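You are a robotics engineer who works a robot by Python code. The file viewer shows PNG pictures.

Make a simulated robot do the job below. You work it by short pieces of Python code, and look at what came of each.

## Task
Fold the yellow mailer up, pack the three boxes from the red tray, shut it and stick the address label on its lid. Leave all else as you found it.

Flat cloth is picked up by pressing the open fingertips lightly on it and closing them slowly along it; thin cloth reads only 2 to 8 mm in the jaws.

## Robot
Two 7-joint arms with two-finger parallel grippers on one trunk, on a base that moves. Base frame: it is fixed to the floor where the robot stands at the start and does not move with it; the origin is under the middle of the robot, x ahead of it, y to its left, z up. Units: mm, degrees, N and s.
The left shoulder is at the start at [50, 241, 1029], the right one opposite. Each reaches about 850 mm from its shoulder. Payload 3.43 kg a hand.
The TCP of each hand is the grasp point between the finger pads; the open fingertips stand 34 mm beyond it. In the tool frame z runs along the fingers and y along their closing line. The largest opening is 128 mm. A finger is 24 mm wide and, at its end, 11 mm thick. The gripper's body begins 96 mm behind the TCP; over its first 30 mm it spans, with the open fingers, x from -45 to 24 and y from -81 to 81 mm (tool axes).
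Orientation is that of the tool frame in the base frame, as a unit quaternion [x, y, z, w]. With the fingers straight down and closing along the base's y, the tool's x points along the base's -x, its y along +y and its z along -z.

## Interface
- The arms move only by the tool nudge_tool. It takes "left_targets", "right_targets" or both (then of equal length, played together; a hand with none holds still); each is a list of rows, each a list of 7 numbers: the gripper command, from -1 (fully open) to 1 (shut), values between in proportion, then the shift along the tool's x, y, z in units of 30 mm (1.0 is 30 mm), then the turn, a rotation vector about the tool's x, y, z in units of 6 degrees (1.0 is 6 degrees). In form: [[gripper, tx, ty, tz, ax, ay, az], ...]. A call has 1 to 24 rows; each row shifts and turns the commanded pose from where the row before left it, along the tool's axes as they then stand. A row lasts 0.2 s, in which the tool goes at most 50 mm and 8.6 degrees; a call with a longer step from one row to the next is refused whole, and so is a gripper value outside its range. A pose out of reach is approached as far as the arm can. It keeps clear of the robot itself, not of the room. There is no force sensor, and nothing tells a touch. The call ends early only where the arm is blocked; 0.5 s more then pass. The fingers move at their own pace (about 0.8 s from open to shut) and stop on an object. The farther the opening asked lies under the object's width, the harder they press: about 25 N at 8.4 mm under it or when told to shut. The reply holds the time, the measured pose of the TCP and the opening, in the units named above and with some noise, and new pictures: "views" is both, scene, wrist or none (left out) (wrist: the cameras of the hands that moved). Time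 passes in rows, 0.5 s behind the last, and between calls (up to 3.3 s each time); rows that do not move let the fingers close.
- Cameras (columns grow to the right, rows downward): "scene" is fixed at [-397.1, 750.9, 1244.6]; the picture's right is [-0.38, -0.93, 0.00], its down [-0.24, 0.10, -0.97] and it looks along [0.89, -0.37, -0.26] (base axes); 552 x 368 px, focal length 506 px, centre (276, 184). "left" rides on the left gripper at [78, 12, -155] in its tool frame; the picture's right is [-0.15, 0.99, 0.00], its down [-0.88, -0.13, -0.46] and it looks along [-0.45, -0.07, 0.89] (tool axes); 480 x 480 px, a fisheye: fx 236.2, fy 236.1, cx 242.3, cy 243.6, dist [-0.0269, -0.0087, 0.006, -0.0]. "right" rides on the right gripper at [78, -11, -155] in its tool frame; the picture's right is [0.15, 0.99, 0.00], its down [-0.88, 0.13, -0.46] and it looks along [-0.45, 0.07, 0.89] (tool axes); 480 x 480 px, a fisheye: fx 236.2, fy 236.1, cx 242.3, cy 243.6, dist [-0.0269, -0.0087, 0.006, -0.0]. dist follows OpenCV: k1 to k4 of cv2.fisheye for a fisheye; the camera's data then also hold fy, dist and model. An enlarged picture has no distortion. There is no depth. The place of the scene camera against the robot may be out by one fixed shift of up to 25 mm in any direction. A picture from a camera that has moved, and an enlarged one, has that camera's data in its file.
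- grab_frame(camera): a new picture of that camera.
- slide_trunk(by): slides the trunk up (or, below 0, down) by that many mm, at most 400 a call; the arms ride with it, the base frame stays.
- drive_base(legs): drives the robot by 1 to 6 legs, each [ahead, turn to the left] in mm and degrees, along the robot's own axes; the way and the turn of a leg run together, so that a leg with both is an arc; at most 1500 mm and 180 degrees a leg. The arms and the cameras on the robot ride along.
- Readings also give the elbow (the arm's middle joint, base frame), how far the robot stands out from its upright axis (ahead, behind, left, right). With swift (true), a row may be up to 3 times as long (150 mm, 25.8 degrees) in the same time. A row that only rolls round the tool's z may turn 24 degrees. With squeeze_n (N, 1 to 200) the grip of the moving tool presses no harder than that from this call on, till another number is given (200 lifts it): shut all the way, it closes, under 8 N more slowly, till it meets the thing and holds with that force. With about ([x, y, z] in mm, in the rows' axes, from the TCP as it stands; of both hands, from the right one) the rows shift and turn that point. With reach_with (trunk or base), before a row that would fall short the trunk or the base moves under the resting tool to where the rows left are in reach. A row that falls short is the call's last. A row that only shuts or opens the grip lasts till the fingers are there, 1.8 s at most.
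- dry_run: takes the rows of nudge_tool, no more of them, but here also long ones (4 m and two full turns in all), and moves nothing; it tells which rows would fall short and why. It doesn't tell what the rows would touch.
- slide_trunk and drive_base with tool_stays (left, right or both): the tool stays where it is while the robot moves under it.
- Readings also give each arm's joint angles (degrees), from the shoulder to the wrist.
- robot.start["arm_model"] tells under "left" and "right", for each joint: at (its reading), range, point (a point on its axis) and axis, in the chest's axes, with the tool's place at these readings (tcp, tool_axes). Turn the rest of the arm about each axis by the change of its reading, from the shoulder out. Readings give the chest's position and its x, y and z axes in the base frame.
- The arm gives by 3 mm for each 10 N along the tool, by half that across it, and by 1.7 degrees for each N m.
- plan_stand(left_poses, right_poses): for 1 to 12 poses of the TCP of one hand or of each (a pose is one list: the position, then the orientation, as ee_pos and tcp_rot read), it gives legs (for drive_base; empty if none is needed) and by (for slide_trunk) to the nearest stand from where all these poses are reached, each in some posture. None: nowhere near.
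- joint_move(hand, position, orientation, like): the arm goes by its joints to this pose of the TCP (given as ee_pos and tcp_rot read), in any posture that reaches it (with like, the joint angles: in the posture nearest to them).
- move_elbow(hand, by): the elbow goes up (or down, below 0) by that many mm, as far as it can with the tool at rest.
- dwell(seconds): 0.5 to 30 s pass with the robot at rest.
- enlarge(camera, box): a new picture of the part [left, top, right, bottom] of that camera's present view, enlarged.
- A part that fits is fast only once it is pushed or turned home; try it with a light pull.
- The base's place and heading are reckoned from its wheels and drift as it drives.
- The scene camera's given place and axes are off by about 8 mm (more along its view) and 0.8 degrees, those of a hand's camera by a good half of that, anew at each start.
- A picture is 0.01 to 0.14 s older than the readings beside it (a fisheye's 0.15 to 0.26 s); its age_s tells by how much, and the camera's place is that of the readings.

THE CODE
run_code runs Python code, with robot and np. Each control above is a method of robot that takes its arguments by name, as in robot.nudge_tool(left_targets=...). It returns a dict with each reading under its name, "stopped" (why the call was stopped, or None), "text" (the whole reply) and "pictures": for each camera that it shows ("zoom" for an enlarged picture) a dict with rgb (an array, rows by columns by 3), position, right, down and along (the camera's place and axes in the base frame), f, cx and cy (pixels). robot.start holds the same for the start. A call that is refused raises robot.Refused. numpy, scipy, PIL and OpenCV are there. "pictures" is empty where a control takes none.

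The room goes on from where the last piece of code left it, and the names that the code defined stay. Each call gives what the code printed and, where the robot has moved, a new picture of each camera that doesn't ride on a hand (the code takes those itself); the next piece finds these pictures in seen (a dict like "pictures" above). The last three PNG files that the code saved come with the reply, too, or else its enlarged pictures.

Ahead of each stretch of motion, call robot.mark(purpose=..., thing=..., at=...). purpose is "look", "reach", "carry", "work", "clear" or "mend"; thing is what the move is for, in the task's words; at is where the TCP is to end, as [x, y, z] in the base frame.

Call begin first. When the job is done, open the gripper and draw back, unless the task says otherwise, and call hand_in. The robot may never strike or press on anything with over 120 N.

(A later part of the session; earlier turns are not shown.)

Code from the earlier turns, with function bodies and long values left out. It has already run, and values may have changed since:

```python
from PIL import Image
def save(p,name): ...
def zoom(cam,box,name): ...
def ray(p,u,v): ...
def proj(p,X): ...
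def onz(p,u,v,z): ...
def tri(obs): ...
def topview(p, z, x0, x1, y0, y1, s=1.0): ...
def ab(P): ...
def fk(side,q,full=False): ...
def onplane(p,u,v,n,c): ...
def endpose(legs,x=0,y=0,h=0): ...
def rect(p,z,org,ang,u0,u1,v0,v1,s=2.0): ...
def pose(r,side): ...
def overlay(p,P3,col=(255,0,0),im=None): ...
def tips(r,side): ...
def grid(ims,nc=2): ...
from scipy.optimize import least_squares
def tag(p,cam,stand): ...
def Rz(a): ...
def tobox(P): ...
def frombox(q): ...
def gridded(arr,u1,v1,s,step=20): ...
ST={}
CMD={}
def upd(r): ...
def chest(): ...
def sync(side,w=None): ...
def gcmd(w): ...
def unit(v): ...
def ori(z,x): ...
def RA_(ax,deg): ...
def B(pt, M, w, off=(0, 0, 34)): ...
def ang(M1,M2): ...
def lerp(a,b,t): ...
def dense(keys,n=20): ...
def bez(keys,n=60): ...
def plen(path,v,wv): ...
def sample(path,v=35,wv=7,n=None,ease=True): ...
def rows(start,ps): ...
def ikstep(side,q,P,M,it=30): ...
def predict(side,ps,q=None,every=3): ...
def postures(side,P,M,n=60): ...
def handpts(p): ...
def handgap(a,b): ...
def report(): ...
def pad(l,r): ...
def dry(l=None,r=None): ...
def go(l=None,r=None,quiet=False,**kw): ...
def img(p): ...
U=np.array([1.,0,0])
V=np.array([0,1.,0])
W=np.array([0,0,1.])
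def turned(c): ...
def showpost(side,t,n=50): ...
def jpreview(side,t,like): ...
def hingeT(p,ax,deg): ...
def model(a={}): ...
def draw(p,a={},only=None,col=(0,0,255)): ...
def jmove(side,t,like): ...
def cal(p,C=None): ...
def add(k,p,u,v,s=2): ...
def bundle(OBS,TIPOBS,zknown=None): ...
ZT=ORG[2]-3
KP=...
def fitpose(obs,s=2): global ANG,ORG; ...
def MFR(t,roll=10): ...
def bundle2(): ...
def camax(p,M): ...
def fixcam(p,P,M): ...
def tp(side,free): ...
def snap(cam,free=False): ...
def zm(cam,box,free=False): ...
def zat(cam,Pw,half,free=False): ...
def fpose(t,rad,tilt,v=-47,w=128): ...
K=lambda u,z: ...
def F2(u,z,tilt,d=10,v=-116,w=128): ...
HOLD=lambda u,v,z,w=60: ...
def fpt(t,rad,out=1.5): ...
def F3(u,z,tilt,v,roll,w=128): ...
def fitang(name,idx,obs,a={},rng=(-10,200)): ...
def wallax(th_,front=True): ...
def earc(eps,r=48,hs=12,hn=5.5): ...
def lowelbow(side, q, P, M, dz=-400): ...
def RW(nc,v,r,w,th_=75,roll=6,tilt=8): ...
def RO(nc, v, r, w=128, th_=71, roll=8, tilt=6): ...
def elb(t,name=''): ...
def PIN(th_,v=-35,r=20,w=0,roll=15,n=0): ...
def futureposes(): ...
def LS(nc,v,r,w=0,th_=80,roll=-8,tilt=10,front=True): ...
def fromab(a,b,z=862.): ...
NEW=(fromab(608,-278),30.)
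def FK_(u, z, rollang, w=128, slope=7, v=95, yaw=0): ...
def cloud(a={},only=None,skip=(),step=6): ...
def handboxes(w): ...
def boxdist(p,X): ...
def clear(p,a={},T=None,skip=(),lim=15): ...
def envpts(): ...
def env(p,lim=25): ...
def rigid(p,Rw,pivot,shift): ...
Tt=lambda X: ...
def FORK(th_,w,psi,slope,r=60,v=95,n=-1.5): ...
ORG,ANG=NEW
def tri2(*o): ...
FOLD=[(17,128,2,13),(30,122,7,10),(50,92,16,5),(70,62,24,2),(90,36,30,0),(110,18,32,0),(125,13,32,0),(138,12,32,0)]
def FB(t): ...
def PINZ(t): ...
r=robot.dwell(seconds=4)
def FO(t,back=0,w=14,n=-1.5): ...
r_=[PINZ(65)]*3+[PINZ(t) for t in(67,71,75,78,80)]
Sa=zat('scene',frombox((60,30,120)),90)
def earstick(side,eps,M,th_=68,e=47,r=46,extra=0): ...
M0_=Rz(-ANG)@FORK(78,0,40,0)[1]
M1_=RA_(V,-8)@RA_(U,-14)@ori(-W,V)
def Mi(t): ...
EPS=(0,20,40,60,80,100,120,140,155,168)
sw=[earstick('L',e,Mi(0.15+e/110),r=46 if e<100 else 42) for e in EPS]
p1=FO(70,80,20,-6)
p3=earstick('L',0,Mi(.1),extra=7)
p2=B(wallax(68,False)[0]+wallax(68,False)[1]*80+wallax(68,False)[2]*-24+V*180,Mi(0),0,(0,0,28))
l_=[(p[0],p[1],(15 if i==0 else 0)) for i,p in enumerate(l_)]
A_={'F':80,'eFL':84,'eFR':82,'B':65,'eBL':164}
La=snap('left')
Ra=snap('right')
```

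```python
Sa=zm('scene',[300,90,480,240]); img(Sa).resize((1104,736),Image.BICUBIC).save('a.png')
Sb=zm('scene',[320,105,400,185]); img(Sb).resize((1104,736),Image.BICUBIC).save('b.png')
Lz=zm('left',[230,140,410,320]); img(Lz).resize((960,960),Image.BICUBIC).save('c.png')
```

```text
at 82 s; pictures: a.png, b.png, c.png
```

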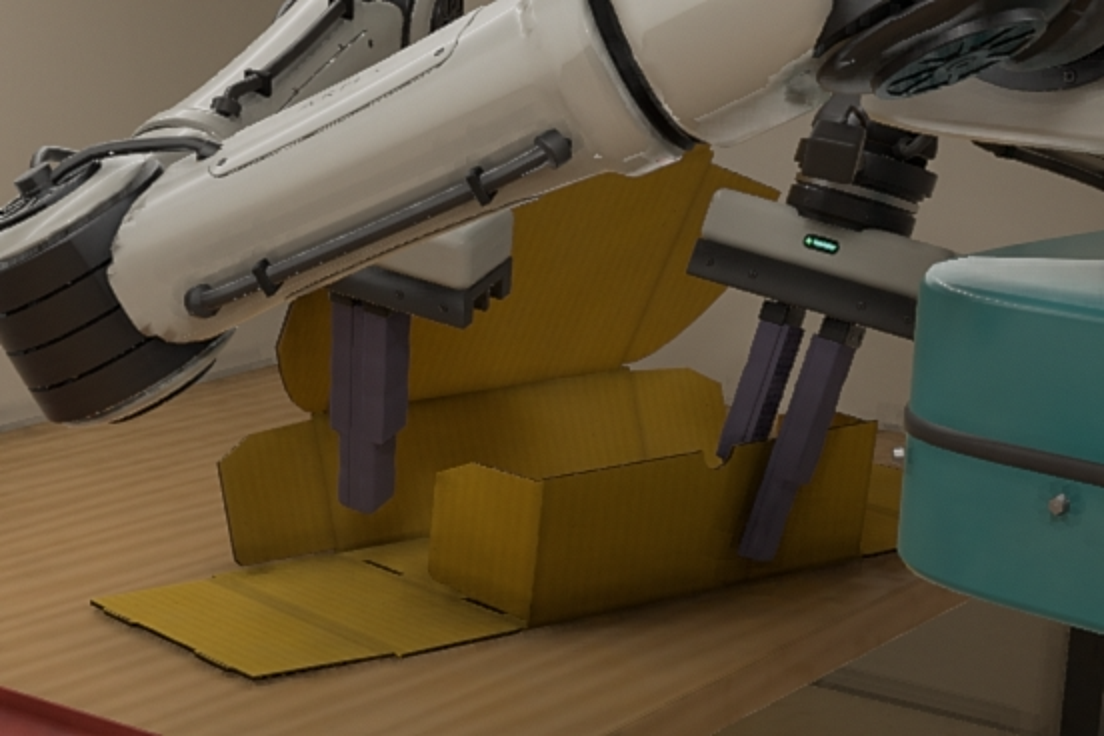

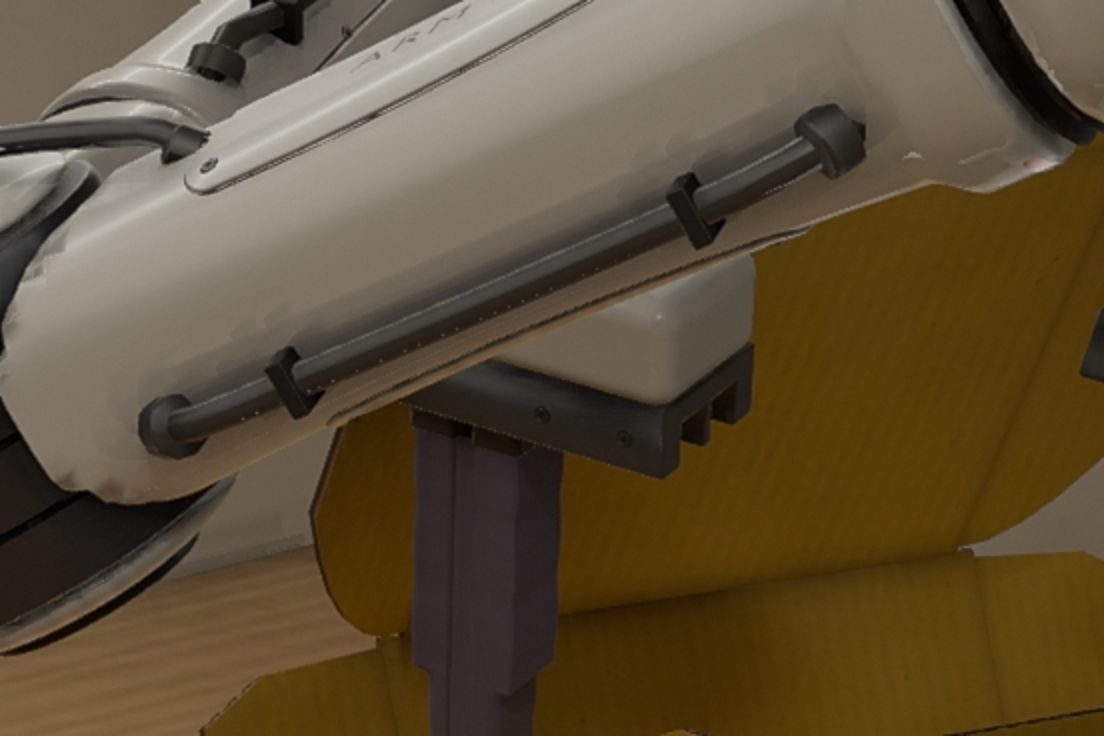

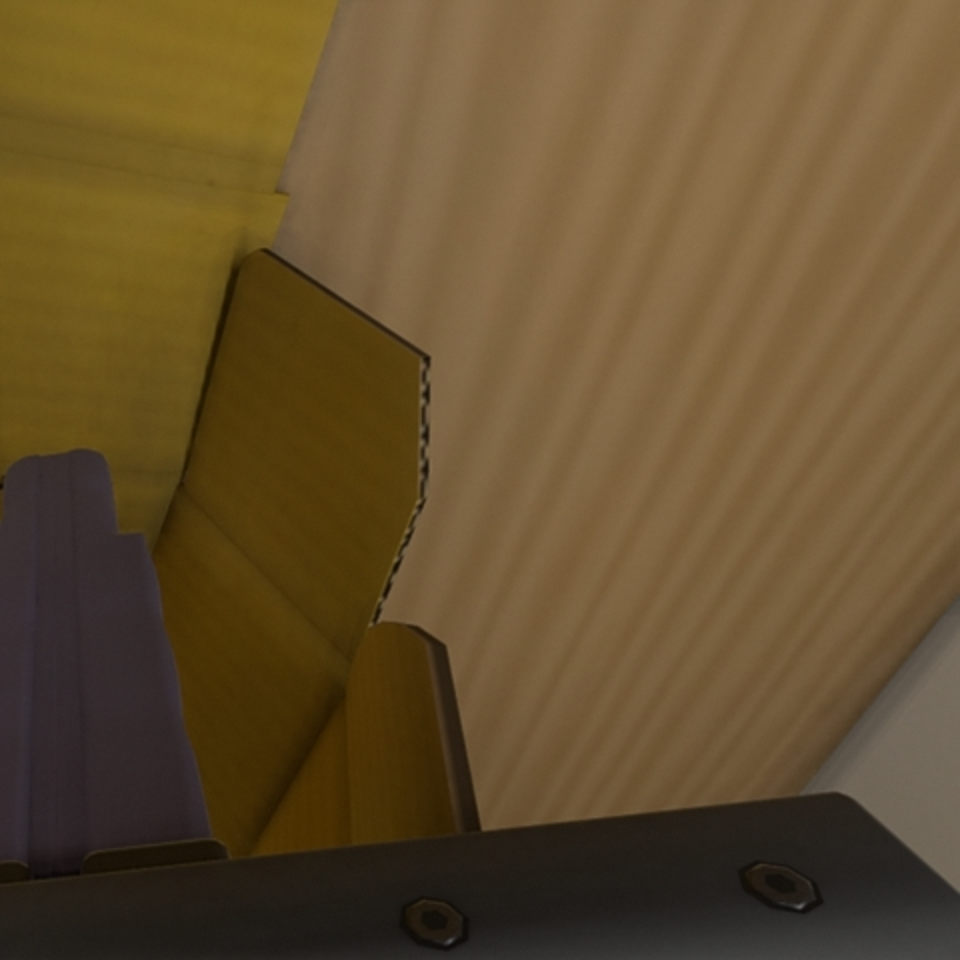

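```python
def fitstate(obs,a0,free,pose_free=True,s=2,verbose=True):
    # obs: (panel,vertex index or KP name, picture,u,v)
    global ORG,ANG
    O0,A0=ORG.copy(),ANG
    def res(x):
        global ORG,ANG
        if pose_free: ORG=np.array([x[0],x[1],862.]); ANG=x[2]
        a=dict(a0); a.update(dict(zip(free,x[3:]))); m=model(a); out=[]
        for k,i,p,u,v in obs:
            X=frombox(KP[k] if i is None else m[k][i]); out+=list((proj(p,X)[0]-[u/s,v/s])/p['f']*np.linalg.norm(X-p['position']))
        return np.array(out+list((x[3:]-[a0.get(k,0) for k in free])*0.003)+list((x[:3]-[O0[0],O0[1],A0])*1e-3))
    r=least_squares(res,[ORG[0],ORG[1],ANG]+[a0.get(k,0.) for k in free],loss='soft_l1',f_scale=2); e=res(r.x)
    a=dict(a0); a.update({k:round(float(v),1) for k,v in zip(free,r.x[3:])})
    if verbose: print('pose',ORG,round(ANG,2),'ab',ab(ORG),a,'\n res',np.round(e[:2*len(obs)],1))
    return a
ANG=5
obs=[('SLf',None,La,309,95),('SLb',None,La,631,158),('SLstep',None,La,270,274),('SLf',None,Sa,257,677),('SLb',None,Sa,91,601),('L1',None,Sa,484,605),('L2',None,Sa,383,567),('L2',None,Ra,756,328),
('F',2,Sa,541,482),('F',1,Sa,877,421),('F',2,La,227,534),('F',2,Ra,678,146),('eFL',2,Sa,436,473),('eFL',2,La,407,514),('eBL',2,Sa,219,463),('eBL',2,Lz,425,357),('eBL',3,Lz,420,500),('B',1,Sa,634,367),
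('Lid',1,Sa,712,160),('DR',5,Sa,779,191),('DL',4,Sa,291,303)]
A_=fitstate(obs,{'F':85,'eFL':84,'eFR':82,'B':68,'Lid':50,'DL':20},['F','eFL','B','eBL','Lid','DL','DR'])
draw(Sa,A_).resize((1104,736),Image.BICUBIC).save('a.png')
print(clear(CMD['left'],A_,lim=30),tobox(CMD['left'][0]))
```

```text
pose [691.71 -33.2  862.  ] 9.78 ab [ 611.17 -325.62  862.  ] {'F': 85.4, 'eFL': 85.8, 'eFR': 82, 'B': 73.7, 'Lid': 40.7, 'DL': 19.1, 'eBL': 7.8, 'DR': 1.5} 
 res [ 1.5 -1.2  1.4 -1.6  0.8 -1.  -0.   1.8  0.5  1.4  1.6  0.5  1.   0.2 -2.7  1.6  2.9 -1.5  0.2 -1.4  1.3  0.5 -1.6 -0.2  1.  -0.1  1.4 -0.9  3.1 -0.3  0.1
 -1.   1.6 -2.6 -1.9 -0.8  0.8 -6.7  1.6 -2.6 -1.6 24.3]
['Lid/motor 24', 'T/motor 28', 'eFL/f-thick 22', 'DL/rail -6'] [ 18.08 144.71  76.32]
at 82 s; pictures: a.png
```

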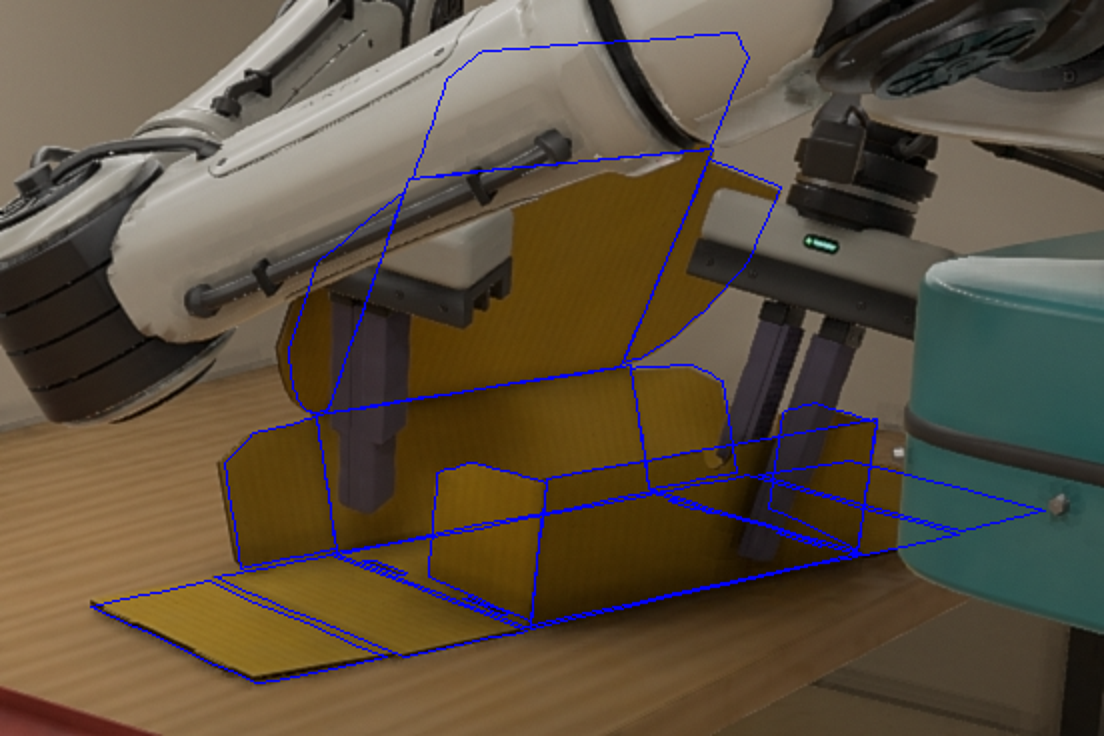

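```python
obs=obs[:-1]+[('DL',3,Sa,277,346),('DL',3,Lz,440,645)]
A_=fitstate(obs,A_,['F','eFL','B','eBL','Lid','DL','DR'])
draw(Lz,A_,['DL','eBL','Lid']).resize((960,960),Image.BICUBIC).save('a.png')
X=cloud(A_,only=['DL'])['DL']@Rz(ANG).T+[ORG[0],ORG[1],ZT]; P,M=pose(ST,'left'); Y=(X-P)@M
print('flap corners in tool axes',[np.round((frombox(q)-P)@M) for q in model(A_)['DL']])
CUR=(ORG.copy(),ANG); ORG,ANG=NEW
for i,p in enumerate(l_[:12]):
    print(i,[np.round((frombox(q)-p[0])@p[1]) for q in model({'B':68})['DL'][3:6]])
ORG,ANG=CUR
```

```text
pose [691.94 -33.27 862.  ] 9.82 ab [ 611.35 -325.78  862.  ] {'F': 85.3, 'eFL': 85.7, 'eFR': 82, 'B': 74.2, 'Lid': 40.4, 'DL': -355.5, 'eBL': 7.3, 'DR': 0.7} 
 res [ 1.4 -1.1  1.4 -1.6  0.8 -0.8  0.1  1.8  0.5  1.4  1.7  0.4  0.9  0.2 -2.6  1.8  3.  -1.6  0.2 -1.5  1.3  0.6 -1.6 -0.1  0.9 -0.3  1.5 -0.9  3.  -0.2  0.2
 -1.1  1.4 -2.6 -1.6 -1.   1.8 -6.5  1.7 -3.   0.  15.5  2.1 -4. ]
flap corners in tool axes [array([-56.,  60.,  26.]), array([-42.,  63.,  21.]), array([-30.,  65.,  10.]), array([-12.,  65., -14.]), array([  2.,  63., -48.]), array([ -3.,  50., -99.]), array([ -71.,   25., -109.])]
0 [array([-15.,   8.,  16.]), array([-31.,  10., -16.]), array([-76.,  11., -44.])]
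1 [array([-15.,   8.,  34.]), array([-31.,   9.,   1.]), array([-76.,  11., -27.])]
2 [array([-21.,   1.,  31.]), array([-36.,   3.,  -2.]), array([-80.,   7., -31.])]
3 [array([-33., -10.,  25.]), array([-46.,  -6.,  -9.]), array([-87.,   0., -41.])]
4 [array([-43., -18.,  15.]), array([-54., -12., -19.]), array([-94.,  -3., -53.])]
5 [array([-50., -17.,  -1.]), array([-60., -10., -36.]), array([-98.,  -0., -70.])]
6 [array([-55., -15., -17.]), array([-64.,  -8., -52.]), array([-102.,    3.,  -88.])]
7 [array([-52.,   1., -18.]), array([-59.,   8., -53.]), array([-95.,  21., -90.])]
8 [array([-47.,  18., -18.]), array([-51.,  27., -53.]), array([-83.,  42., -92.])]
9 [array([-38.,  34., -18.]), array([-39.,  45., -53.]), array([-67.,  62., -94.])]
10 [array([-27.,  48., -18.]), array([-24.,  61., -52.]), array([-47.,  81., -95.])]
11 [array([-13.,  61., -17.]), array([ -6.,  74., -50.]), array([-26.,  96., -94.])]
at 82 s; pictures: a.png
```

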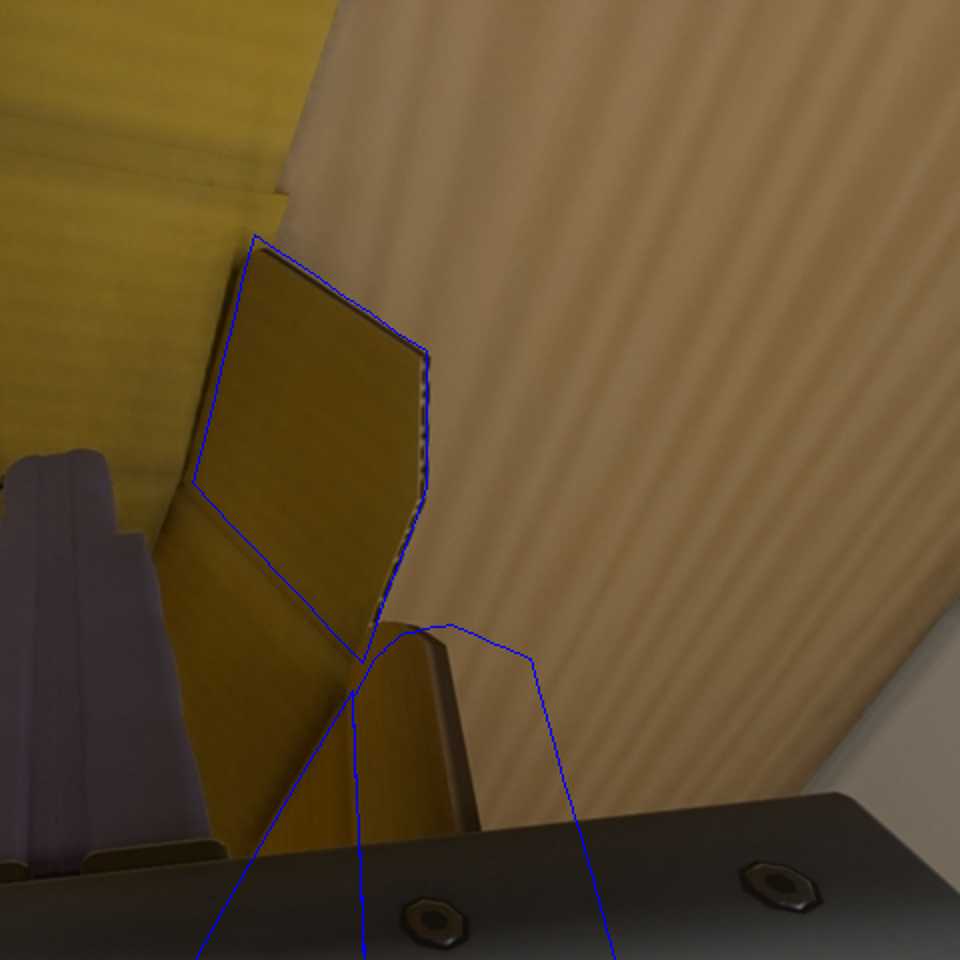

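```python
ORG,ANG=NEW
old=l_
Mout=RA_(U,-38)@RA_(V,-10)@ori(-W,V)
out=B((55,190,75),Mout,0)
back=[CMD['left']]+[(p[0]+[0,0,dz],p[1],0) for p,dz in zip([old[16],old[14],old[12]],(3,7,12))]+[out]
l_=sample(bez(back),v=12,wv=4)
robot.mark(purpose='mend',thing='lid of the yellow mailer',at=list(map(float,out[0])))
dry(l=l_); go(l=l_)
A_={'F':80,'eFL':84,'eFR':82,'B':68,'Lid':20,'eBL':5}
La=snap('left',True); draw(La,A_).resize((960,960),Image.BICUBIC).save('a.png')
Ra=snap('right'); draw(Ra,A_).resize((960,960),Image.BICUBIC).save('b.png')
Sa=zat('scene',frombox((60,30,120)),90); draw(Sa,A_).resize((1104,736),Image.BICUBIC).save('c.png')
```

```text
dry: 13 rows; every row is in reach | hand gap 80
left tcp box [ 49.56 210.41 100.77] off [ 0.46 -0.2  -0.62] rot off [-0.13  0.01  0.14] w 0.0 q [ 33  65 -40 126  75 -59 -20] elbow ab [ 435.  332. 1107.]
right tcp box [-85.83 -43.28  52.97] off [-0.15  0.52  0.43] rot off [ 0.94 -0.36 -0.6 ] w 2.6 q [  41   41  -51  124 -116   91  -42] elbow ab [ 304. -613. 1045.]
t 85.0 chest [228.3, -49.6, 1218.6]
at 85 s; pictures: scene, a.png, b.png, c.png
```

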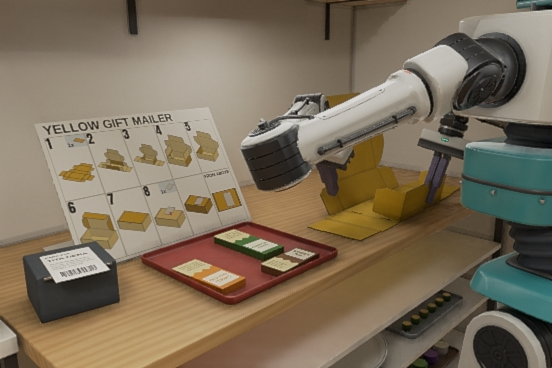

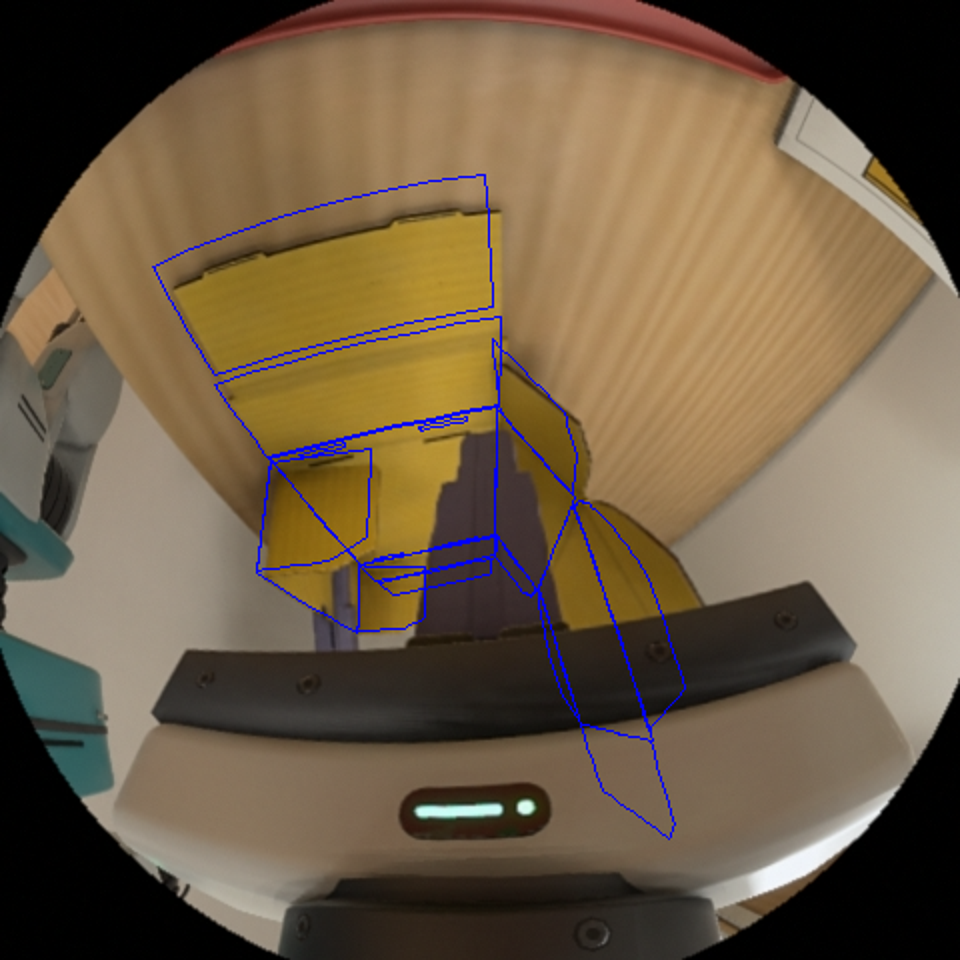

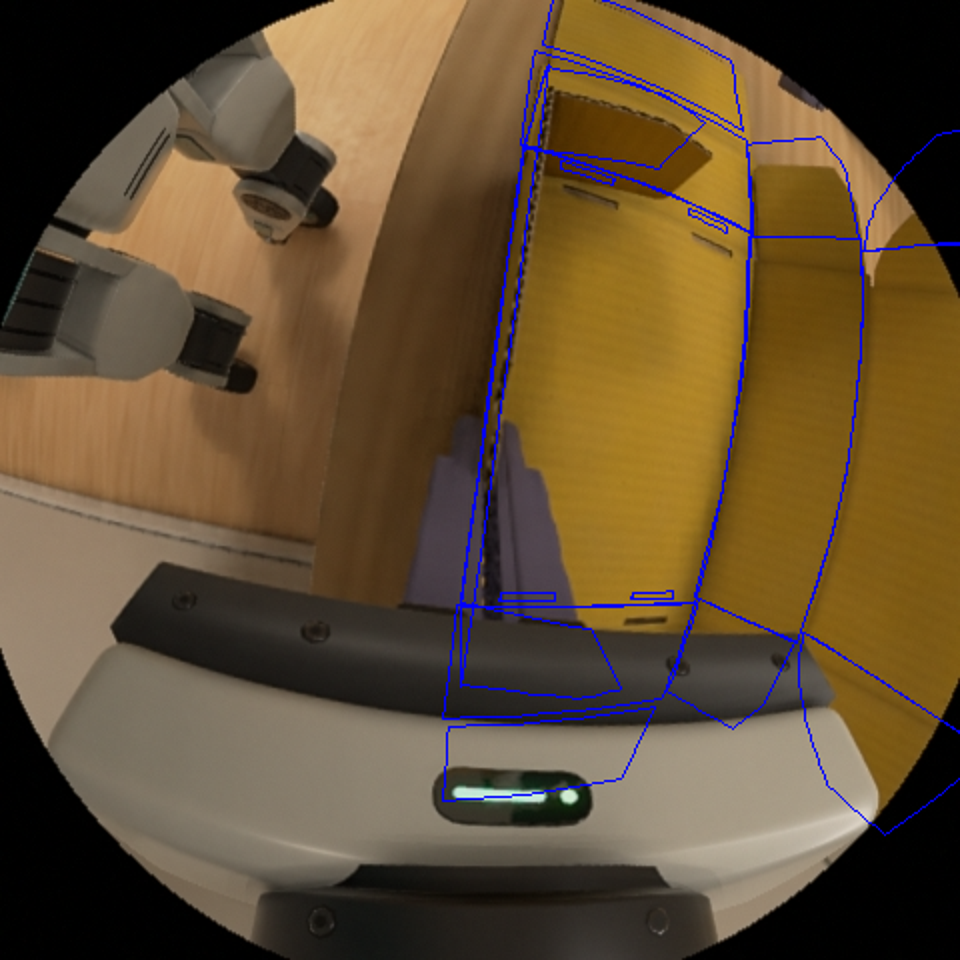

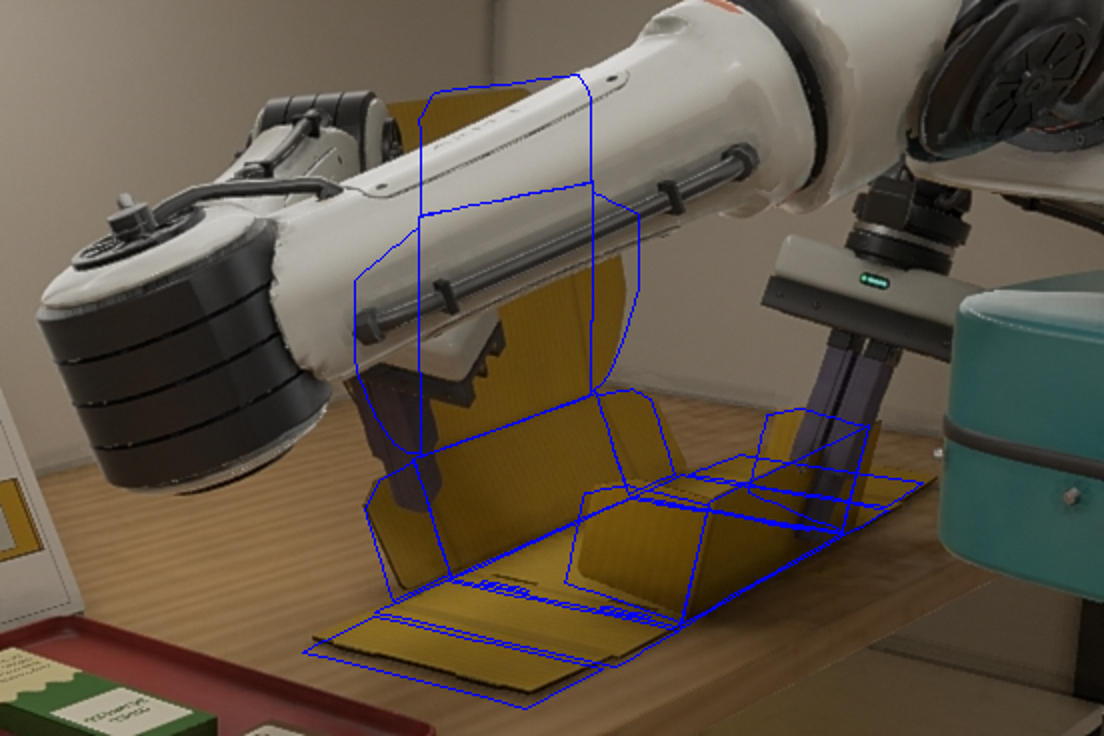

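```python
obs=[('SLf',None,La,174,289),('SLb',None,La,501,211),('SLf',None,Sa,530,690),('SLb',None,Sa,313,637),('L1',None,La,331,461),('L2',None,La,446,437),('L2',None,Sa,515,579),('L1',None,Ra,591,197),('L2',None,Ra,712,245),('R2',None,Ra,645,621),
('F',2,Ra,553,90),('F',2,Sa,721,495),('eFL',2,Ra,712,153),('eBL',2,Ra,835,169),('eBL',2,Sa,366,508),('DR',4,Sa,626,298),('T',3,Sa,392,103),('T',2,Sa,526,89)]
A_=fitstate(obs,A_,['F','eFL','B','eBL','Lid','DR'])
print(tri2((La,174,289),(Sa,530,690)),tri2((La,501,211),(Sa,313,637)),tri2((La,446,437),(Sa,515,579),(Ra,712,245)))
draw(Sa,A_).resize((1104,736),Image.BICUBIC).save('c.png');draw(La,A_).resize((960,960),Image.BICUBIC).save('a.png')
```

```text
pose [676.7   -4.85 862.  ] 29.04 ab [ 609.72 -293.58  862.  ] {'F': 79.7, 'eFL': 85.4, 'eFR': 82, 'B': 55.0, 'Lid': 25.1, 'eBL': 9.0, 'DR': 2.8} 
 res [ 0.7 -0.4 -0.9 -0.2  0.9  2.8  0.3  1.6  1.3  0.2  2.  -0.2  0.3  0.4 -0.6  0.6 -0.6  0.7 -0.1 -1.1 -1.   0.1 -2.3  0.8 -0.8  0.1 -1.   0.4 -0.9 -2.8 -0.1
 -2.3 -4.   1.9  5.8 -0.2]
(array([-70.09, 284.03,   6.11]), [0.4, 0.4]) (array([ 70.9 , 283.25,   4.96]), [0.2, 0.2]) (array([ 39.77, 115.51,   3.82]), [1.3, 0.6, 0.9])
at 85 s; pictures: c.png, a.png
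```

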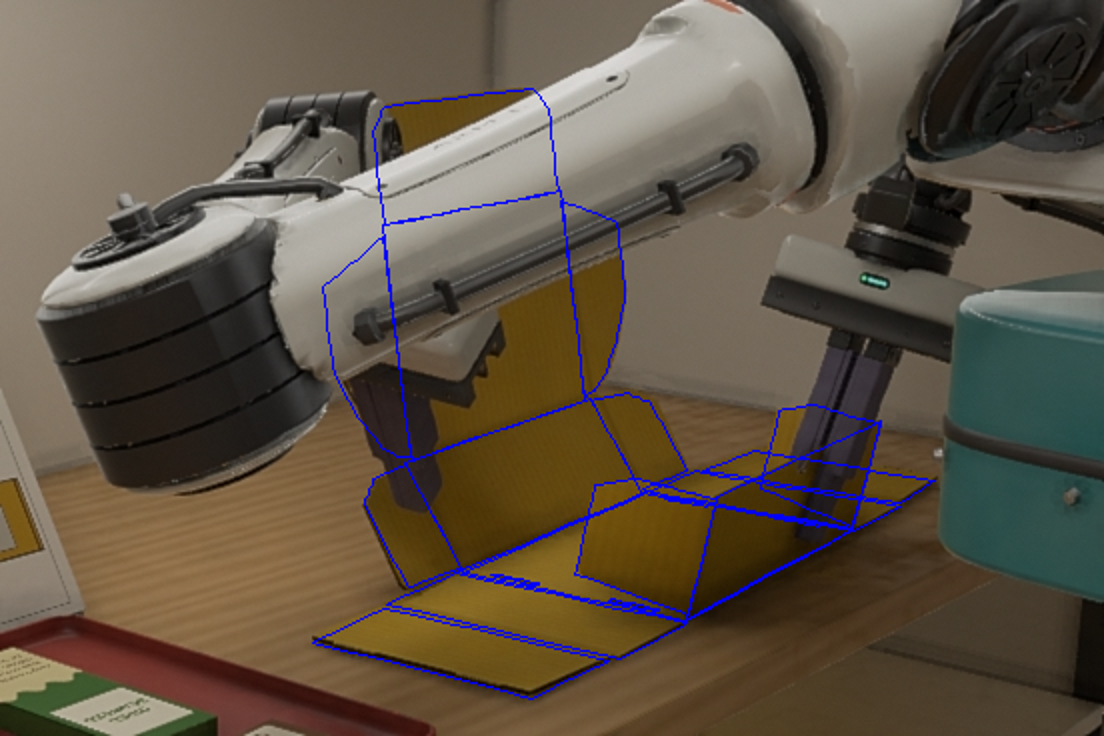

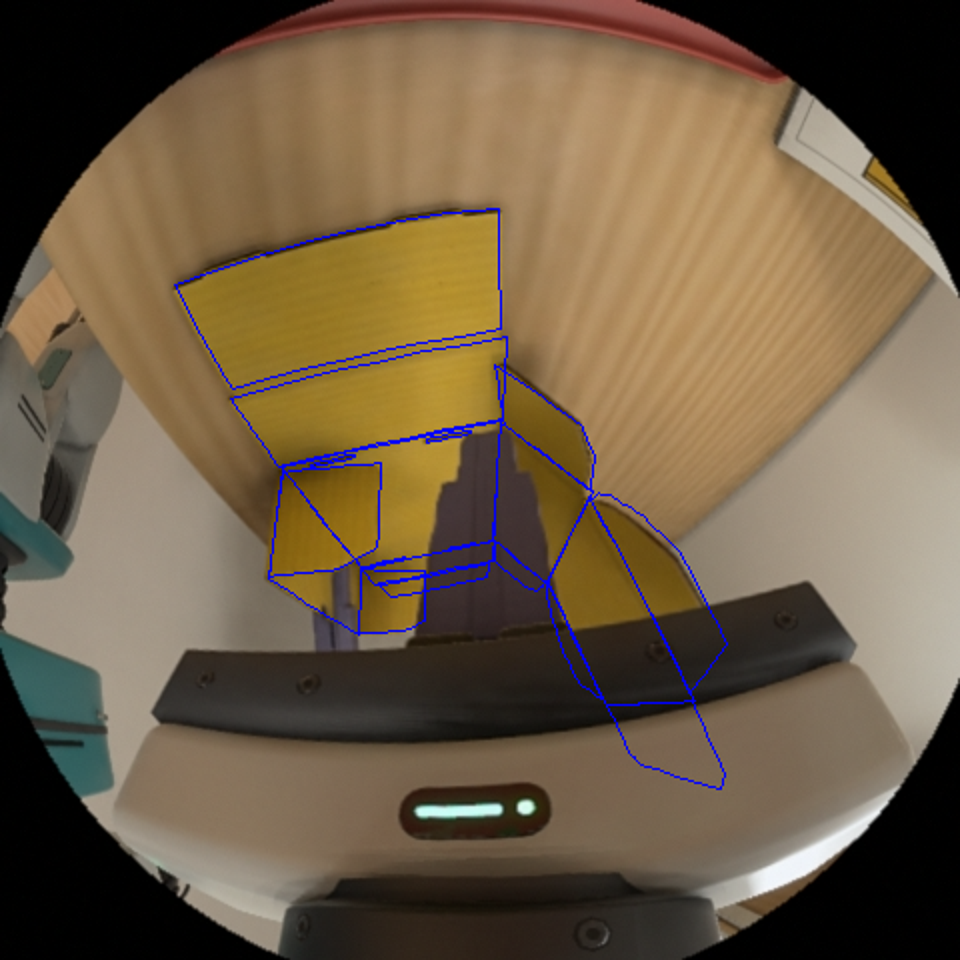

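```python
def STK(th_,psi=26,slope=-5,r=55,v=100,n=-13,back=0):
    h,rr,nn=wallax(th_,False)
    M=RA_(-V,th_)@RA_(-W,psi)@RA_(U,slope)@ori(-V,-U)
    p=B(h+rr*r+nn*n+V*v,M,0); return (p[0]-p[1][:,2]*back,p[1],0)
R80=CMD['right']
def RF(t): return rigid(R80,RA_(Rz(ANG)@V,t-80),frombox((-76.5,0,1.5)),np.zeros(3))
k0=STK(62,n=-32,back=125,r=50); k1=STK(60,n=-26,back=60,r=52); k2=STK(58,n=-20)
l1=sample(bez([CMD['left'],lerp(CMD['left'],STK(66,n=-20,back=170),.7),STK(62,n=-34,back=160,r=50),k0],30)+dense([k0,k1,k2])[1:],v=26,wv=7.5)
l2=sample(dense([k2]+[STK(t) for t in(64,75,90,105,115,124)]),v=16,wv=7.5)
l_=l1+l2; r_=[R80]*3+[RF(t) for t in(82,84,86,88)]
dry(l_,r_); predict('left',l_,every=5)
for i,p in enumerate(l1): print(i,np.round(tobox(p[0]+p[1]@np.array([0,0,34]))),env(p,15),clear(p,A_,lim=14))
for t,lid in[(75,25),(90,25),(105,0),(124,-22),(138,-37)]:
    a={'F':88,'eFL':85,'eFR':83,'B':t,'Lid':lid}; print(t,env(STK(t),15),clear(STK(t),a,skip=('B',)),clear(RF(88),a,skip=('F','base'),lim=20))
```

```text
dry: 24 rows; every row is in reach | hand gap 154
left 0 [ 33  65 -39 122  83 -58 -26] err 0 elbow ab [ 434.  333. 1109.] wrist [ 609.   90. 1140.]
left 5 [ 45  45 -37  61 120 -87 -61] err 0 elbow ab [ 502.  248. 1069.] wrist [ 797.  188. 1056.]
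left 10 [ 45  31 -41  55 119 -81 -58] err 0 elbow ab [ 517.  184. 1037.] wrist [798.  87. 993.]
left 15 [ 38  37 -40  78 113 -67 -59] err 0 elbow ab [ 489.  217. 1025.] wrist [ 744.   58. 1018.]
left 20 [ 25  47 -39 106  95 -43 -69] err 0 elbow ab [ 437.  272. 1025.] wrist [ 641.   51. 1035.]
left 23 [ 18  50 -39 113  84 -33 -74] err 0 elbow ab [ 415.  287. 1024.] wrist [ 598.   48. 1024.]
0 [ 61. 210.  77.] [] []
1 [ 79. 217.  80.] [] []
2 [ 98. 223.  83.] [] []
3 [117. 228.  85.] [] []
4 [136. 232.  85.] ['sheet/rail -3'] []
5 [154. 232.  84.] ['sheet/housing -21'] []
6 [165. 217.  76.] ['sheet/wrist -34'] []
7 [157. 194.  68.] ['sheet/wrist -32'] []
8 [149. 171.  60.] ['tray/cam 9', 'sheet/wrist -31'] []
9 [141. 148.  52.] ['tray/cam 6', 'sheet/wrist -28'] []
10 [132. 125.  45.] ['table 14', 'tray/cam 13', 'sheet/wrist -25'] ['B/f- 9', 'eBL/f- 9', 'DL/f- 12']
11 [126. 108.  40.] ['table 9', 'sheet/wrist -24'] ['B/f- 7', 'Lid/f- 8', 'eBL/f- 8', 'DL/f-thick 9']
12 [123. 100.  38.] ['table 6', 'sheet/wrist -22'] ['B/f- 6', 'Lid/f- 8', 'eBL/f-thick 5', 'DL/f-thick 6']
75 [] ['Lid/f- 6', 'eBL/f-thick -1', 'DL/f-thick 4'] []
90 [] ['Lid/f- 6', 'eBL/f-thick -1', 'DL/f-thick 4'] ['Lid/housing 17', 'T/housing 15']
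105 [] ['Lid/f- 6', 'eBL/f-thick -1', 'DL/f-thick 3'] []
124 [] ['Lid/f- 6', 'eBL/f-thick -1', 'DL/f-thick 3'] ['Lid/housing 5', 'T/housing 5', 'DR/housing 15']
138 [] ['Lid/f- 6', 'eBL/f-thick -1', 'DL/f-thick 1'] ['Lid/housing -7', 'T/housing -8', 'DR/housing 16']
at 85 s; pictures: scene
```

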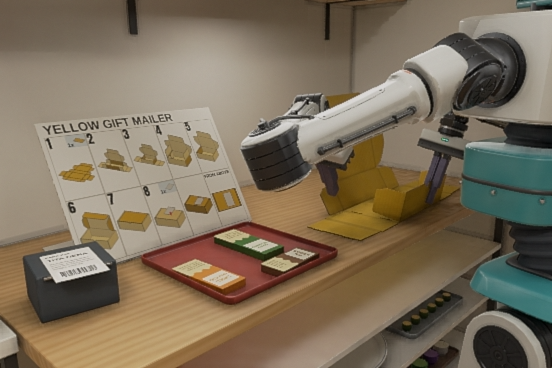

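```python
def S2(t,**k):
    return STK(t,psi=np.interp(t,[55,75,95],[19,22,25]),slope=np.interp(t,[55,75,95],[17,7,-3]),r=np.interp(t,[55,95],[52,54]),**k)
h,rr,nn=wallax(55,False); Mk=Rz(-ANG)@S2(55)[1]
Ms=lerp((np.zeros(3),Mk,0),(np.zeros(3),Rz(-ANG)@CMD['left'][1],0),.25)[1]
k0=B(h+rr*66-nn*14+V*215,Ms,0); k1=B(h+rr*58-nn*20+V*170,lerp((np.zeros(3),Mk,0),(np.zeros(3),Ms,0),.5)[1],0); k2=S2(55,n=-18)
l1=sample(bez([CMD['left'],B((90,232,75),Ms,0),k0],30)+dense([k0,k1,k2])[1:],v=24,wv=7.5)
l2=sample(dense([k2]+[S2(t) for t in(62,75,90,105,115,122)]),v=16,wv=7.5)
l_=l1+l2; r_=[R80]*3+[RF(t) for t in(82,84,86,88)]
dry(l_,r_); predict('left',l_,every=5)
for i,p in enumerate(l1): print(i,np.round(tobox(p[0]+p[1]@np.array([0,0,34]))),env(p,20),clear(p,A_,lim=14))
for t,lid in[(62,25),(75,25),(90,25),(105,0),(124,-22),(138,-37)]:
    a={'F':88,'eFL':85,'eFR':83,'B':t,'Lid':lid,'eBL':9}; print(t,env(S2(t),20),clear(S2(t),a,skip=('B',)))
```

```text
dry: 23 rows; every row is in reach | hand gap 156
left 0 [ 31  66 -39 124  80 -57 -22] err 0 elbow ab [ 429.  336. 1110.] wrist [ 596.   87. 1138.]
left 5 [ 26  58 -35  95 112 -54 -43] err 0 elbow ab [ 432.  312. 1069.] wrist [ 688.  156. 1050.]
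left 10 [ 30  44 -42  91 105 -46 -33] err 0 elbow ab [ 459.  253. 1024.] wrist [ 692.   64. 1009.]
left 15 [ 28  43 -39  94 106 -49 -55] err 0 elbow ab [ 452.  253. 1019.] wrist [ 682.   60. 1017.]
left 20 [ 20  48 -39 109  92 -37 -72] err 0 elbow ab [ 423.  280. 1022.] wrist [ 618.   52. 1024.]
left 22 [ 17  49 -39 113  87 -32 -76] err 0 elbow ab [ 411.  287. 1021.] wrist [ 598.   51. 1017.]
0 [ 55. 209.  75.] [] []
1 [ 64. 214.  74.] [] []
2 [ 75. 218.  72.] [] []
3 [ 89. 221.  68.] [] []
4 [107. 221.  60.] [] []
5 [125. 215.  48.] [] []
6 [126. 193.  43.] [] []
7 [126. 171.  38.] ['tray/cam 16'] ['eBL/f- 13']
8 [125. 148.  36.] ['tray/cam 18'] ['eBL/f-thick -1']
9 [123. 125.  35.] [] ['B/f- 8', 'eBL/f-thick -7']
10 [122. 108.  34.] ['table 20'] ['B/f- 2', 'Lid/f- 12', 'eBL/f-thick -8', 'DL/f- 11']
11 [121. 100.  34.] ['table 19'] ['B/f- -0', 'Lid/f- 9', 'eBL/f-thick -8', 'DL/f- 9']
62 [] ['Lid/f- 9', 'eBL/f-thick -6', 'DL/f- 8']
75 [] ['Lid/f- 7', 'eBL/f-thick -7', 'DL/f- 6']
90 [] ['Lid/f- 6', 'eBL/f-thick -1', 'DL/f-thick 5']
105 [] ['Lid/f- 6', 'eBL/f-thick 0', 'DL/f-thick 5']
124 [] ['Lid/f- 6', 'eBL/f-thick 0', 'DL/f- 4']
138 ['table 15'] ['Lid/f- 6', 'eBL/f-thick 0', 'DL/f-thick 3', 'IL/rail 15']
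at 85 s; pictures: scene
```

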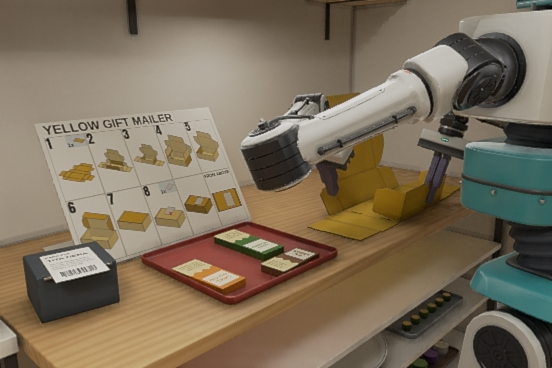

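```python
k0=B(h+rr*66-nn*18+V*215,Ms,0); k1=B(h+rr*57-nn*28+V*150,lerp((np.zeros(3),Mk,0),(np.zeros(3),Ms,0),.3)[1],0); k2=S2(55,n=-19)
l1=sample(bez([CMD['left'],B((90,232,75),Ms,0),k0],30)+dense([k0,k1,k2])[1:],v=24,wv=7.5)
l2=sample(dense([k2]+[S2(t) for t in(62,75,90,105,115,122)]),v=16,wv=7.5)
l_=l1+l2
for i,p in enumerate(l1[5:]): print(i,np.round(tobox(p[0]+p[1]@np.array([0,0,34]))),env(p,20),clear(p,A_,lim=14))
robot.mark(purpose='mend',thing='back wall of the yellow mailer',at=list(map(float,S2(138)[0])))
go(l_,r_)
A2={'F':88,'eFL':85,'eFR':83,'B':122,'Lid':-18,'eBL':5}
La=snap('left'); draw(La,A2).resize((960,960),Image.BICUBIC).save('a.png')
Sa=zat('scene',frombox((20,30,120)),85); draw(Sa,A2).resize((1104,736),Image.BICUBIC).save('c.png')
```

```text
0 [128. 215.  46.] [] []
1 [130. 193.  41.] [] []
2 [131. 171.  36.] ['tray/cam 15'] []
3 [132. 148.  32.] ['table 18', 'tray/cam 14'] ['eBL/f-thick 7']
4 [127. 125.  33.] ['table 18'] ['B/f- 12', 'eBL/f-thick -3']
5 [124. 108.  33.] ['table 19'] ['B/f- 4', 'Lid/f- 12', 'eBL/f-thick -9', 'DL/f- 11']
6 [122. 100.  33.] ['table 19'] ['B/f- 1', 'Lid/f- 10', 'eBL/f-thick -8', 'DL/f- 9']
left tcp box [ 55.88 131.57  73.47] off [3.07 0.79 6.17] rot off [-0.24 -0.53  0.4 ] w 0.0 q [ 18  50 -40 113  86 -31 -74] elbow ab [ 418.  288. 1023.]
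right tcp box [-80.17 -29.66  55.27] off [-1.74 -0.09  1.95] rot off [ 0.71 -0.14  0.04] w 2.6 q [  46   37  -52  116 -109   97  -43] elbow ab [ 329. -597. 1045.]
t 90.0 chest [226.5, -49.4, 1218.5]
at 90 s; pictures: scene, a.png, c.png
```

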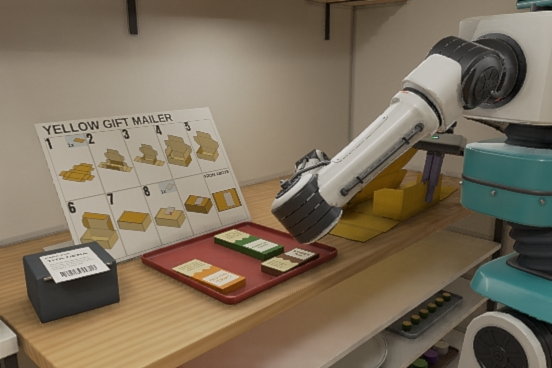

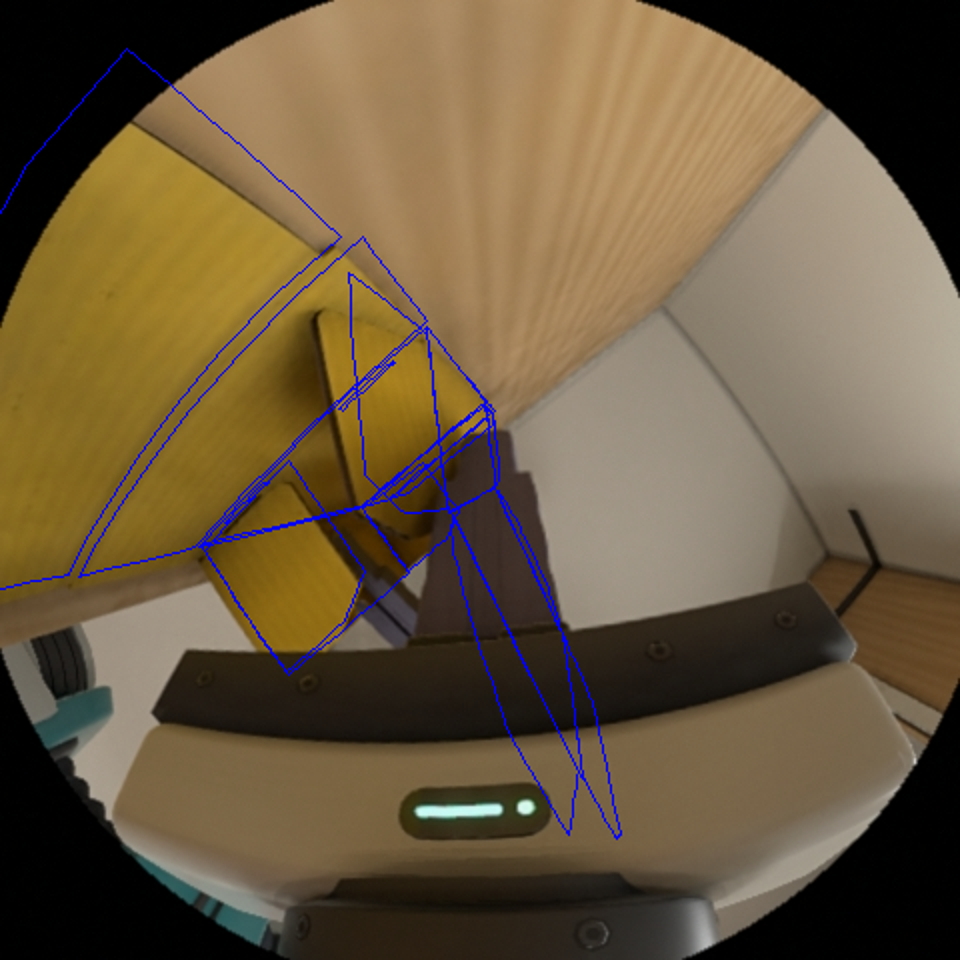

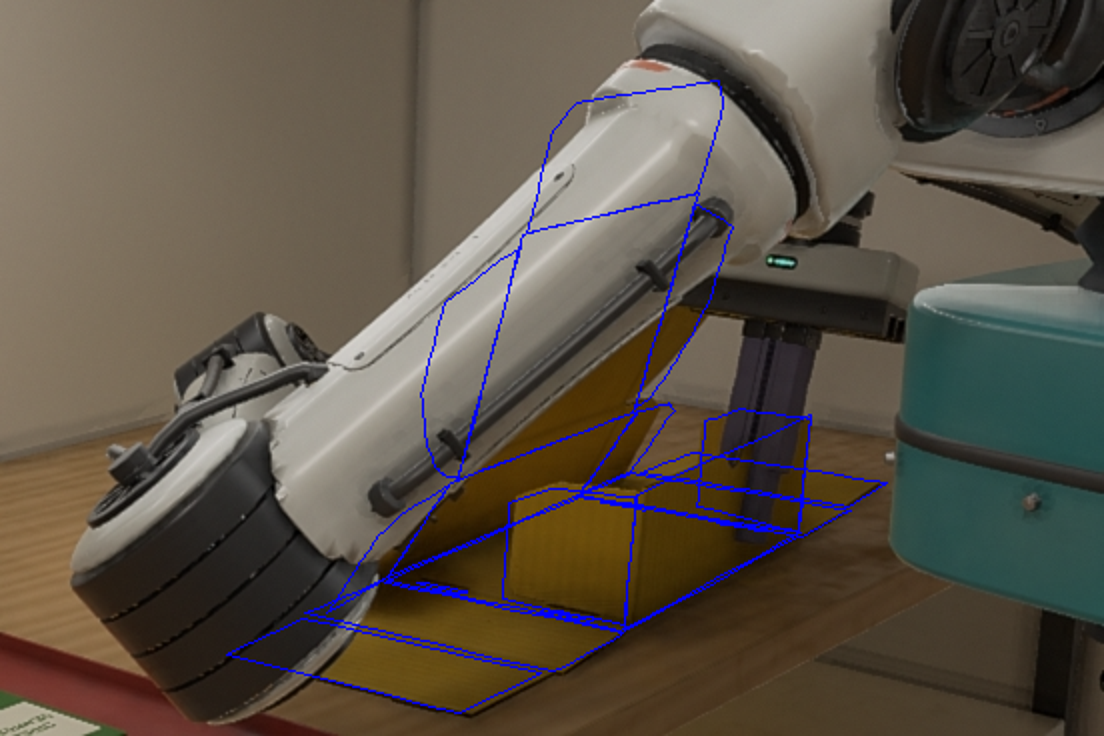

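```python
Lz=zm('left',[120,110,280,290]); img(Lz).resize((960,960),Image.BICUBIC).save('a.png')
Ra=snap('right'); draw(Ra,{'F':88,'eFL':85,'eFR':83,'B':114,'Lid':0,'eBL':15}).resize((960,960),Image.BICUBIC).save('b.png')
Sz=zm('scene',[330,130,440,225]); draw(Sz,{'F':88,'eFL':85,'eFR':83,'B':114,'Lid':0,'eBL':15}).resize((1104,736),Image.BICUBIC).save('c.png')
```

```text
at 90 s; pictures: a.png, b.png, c.png
```

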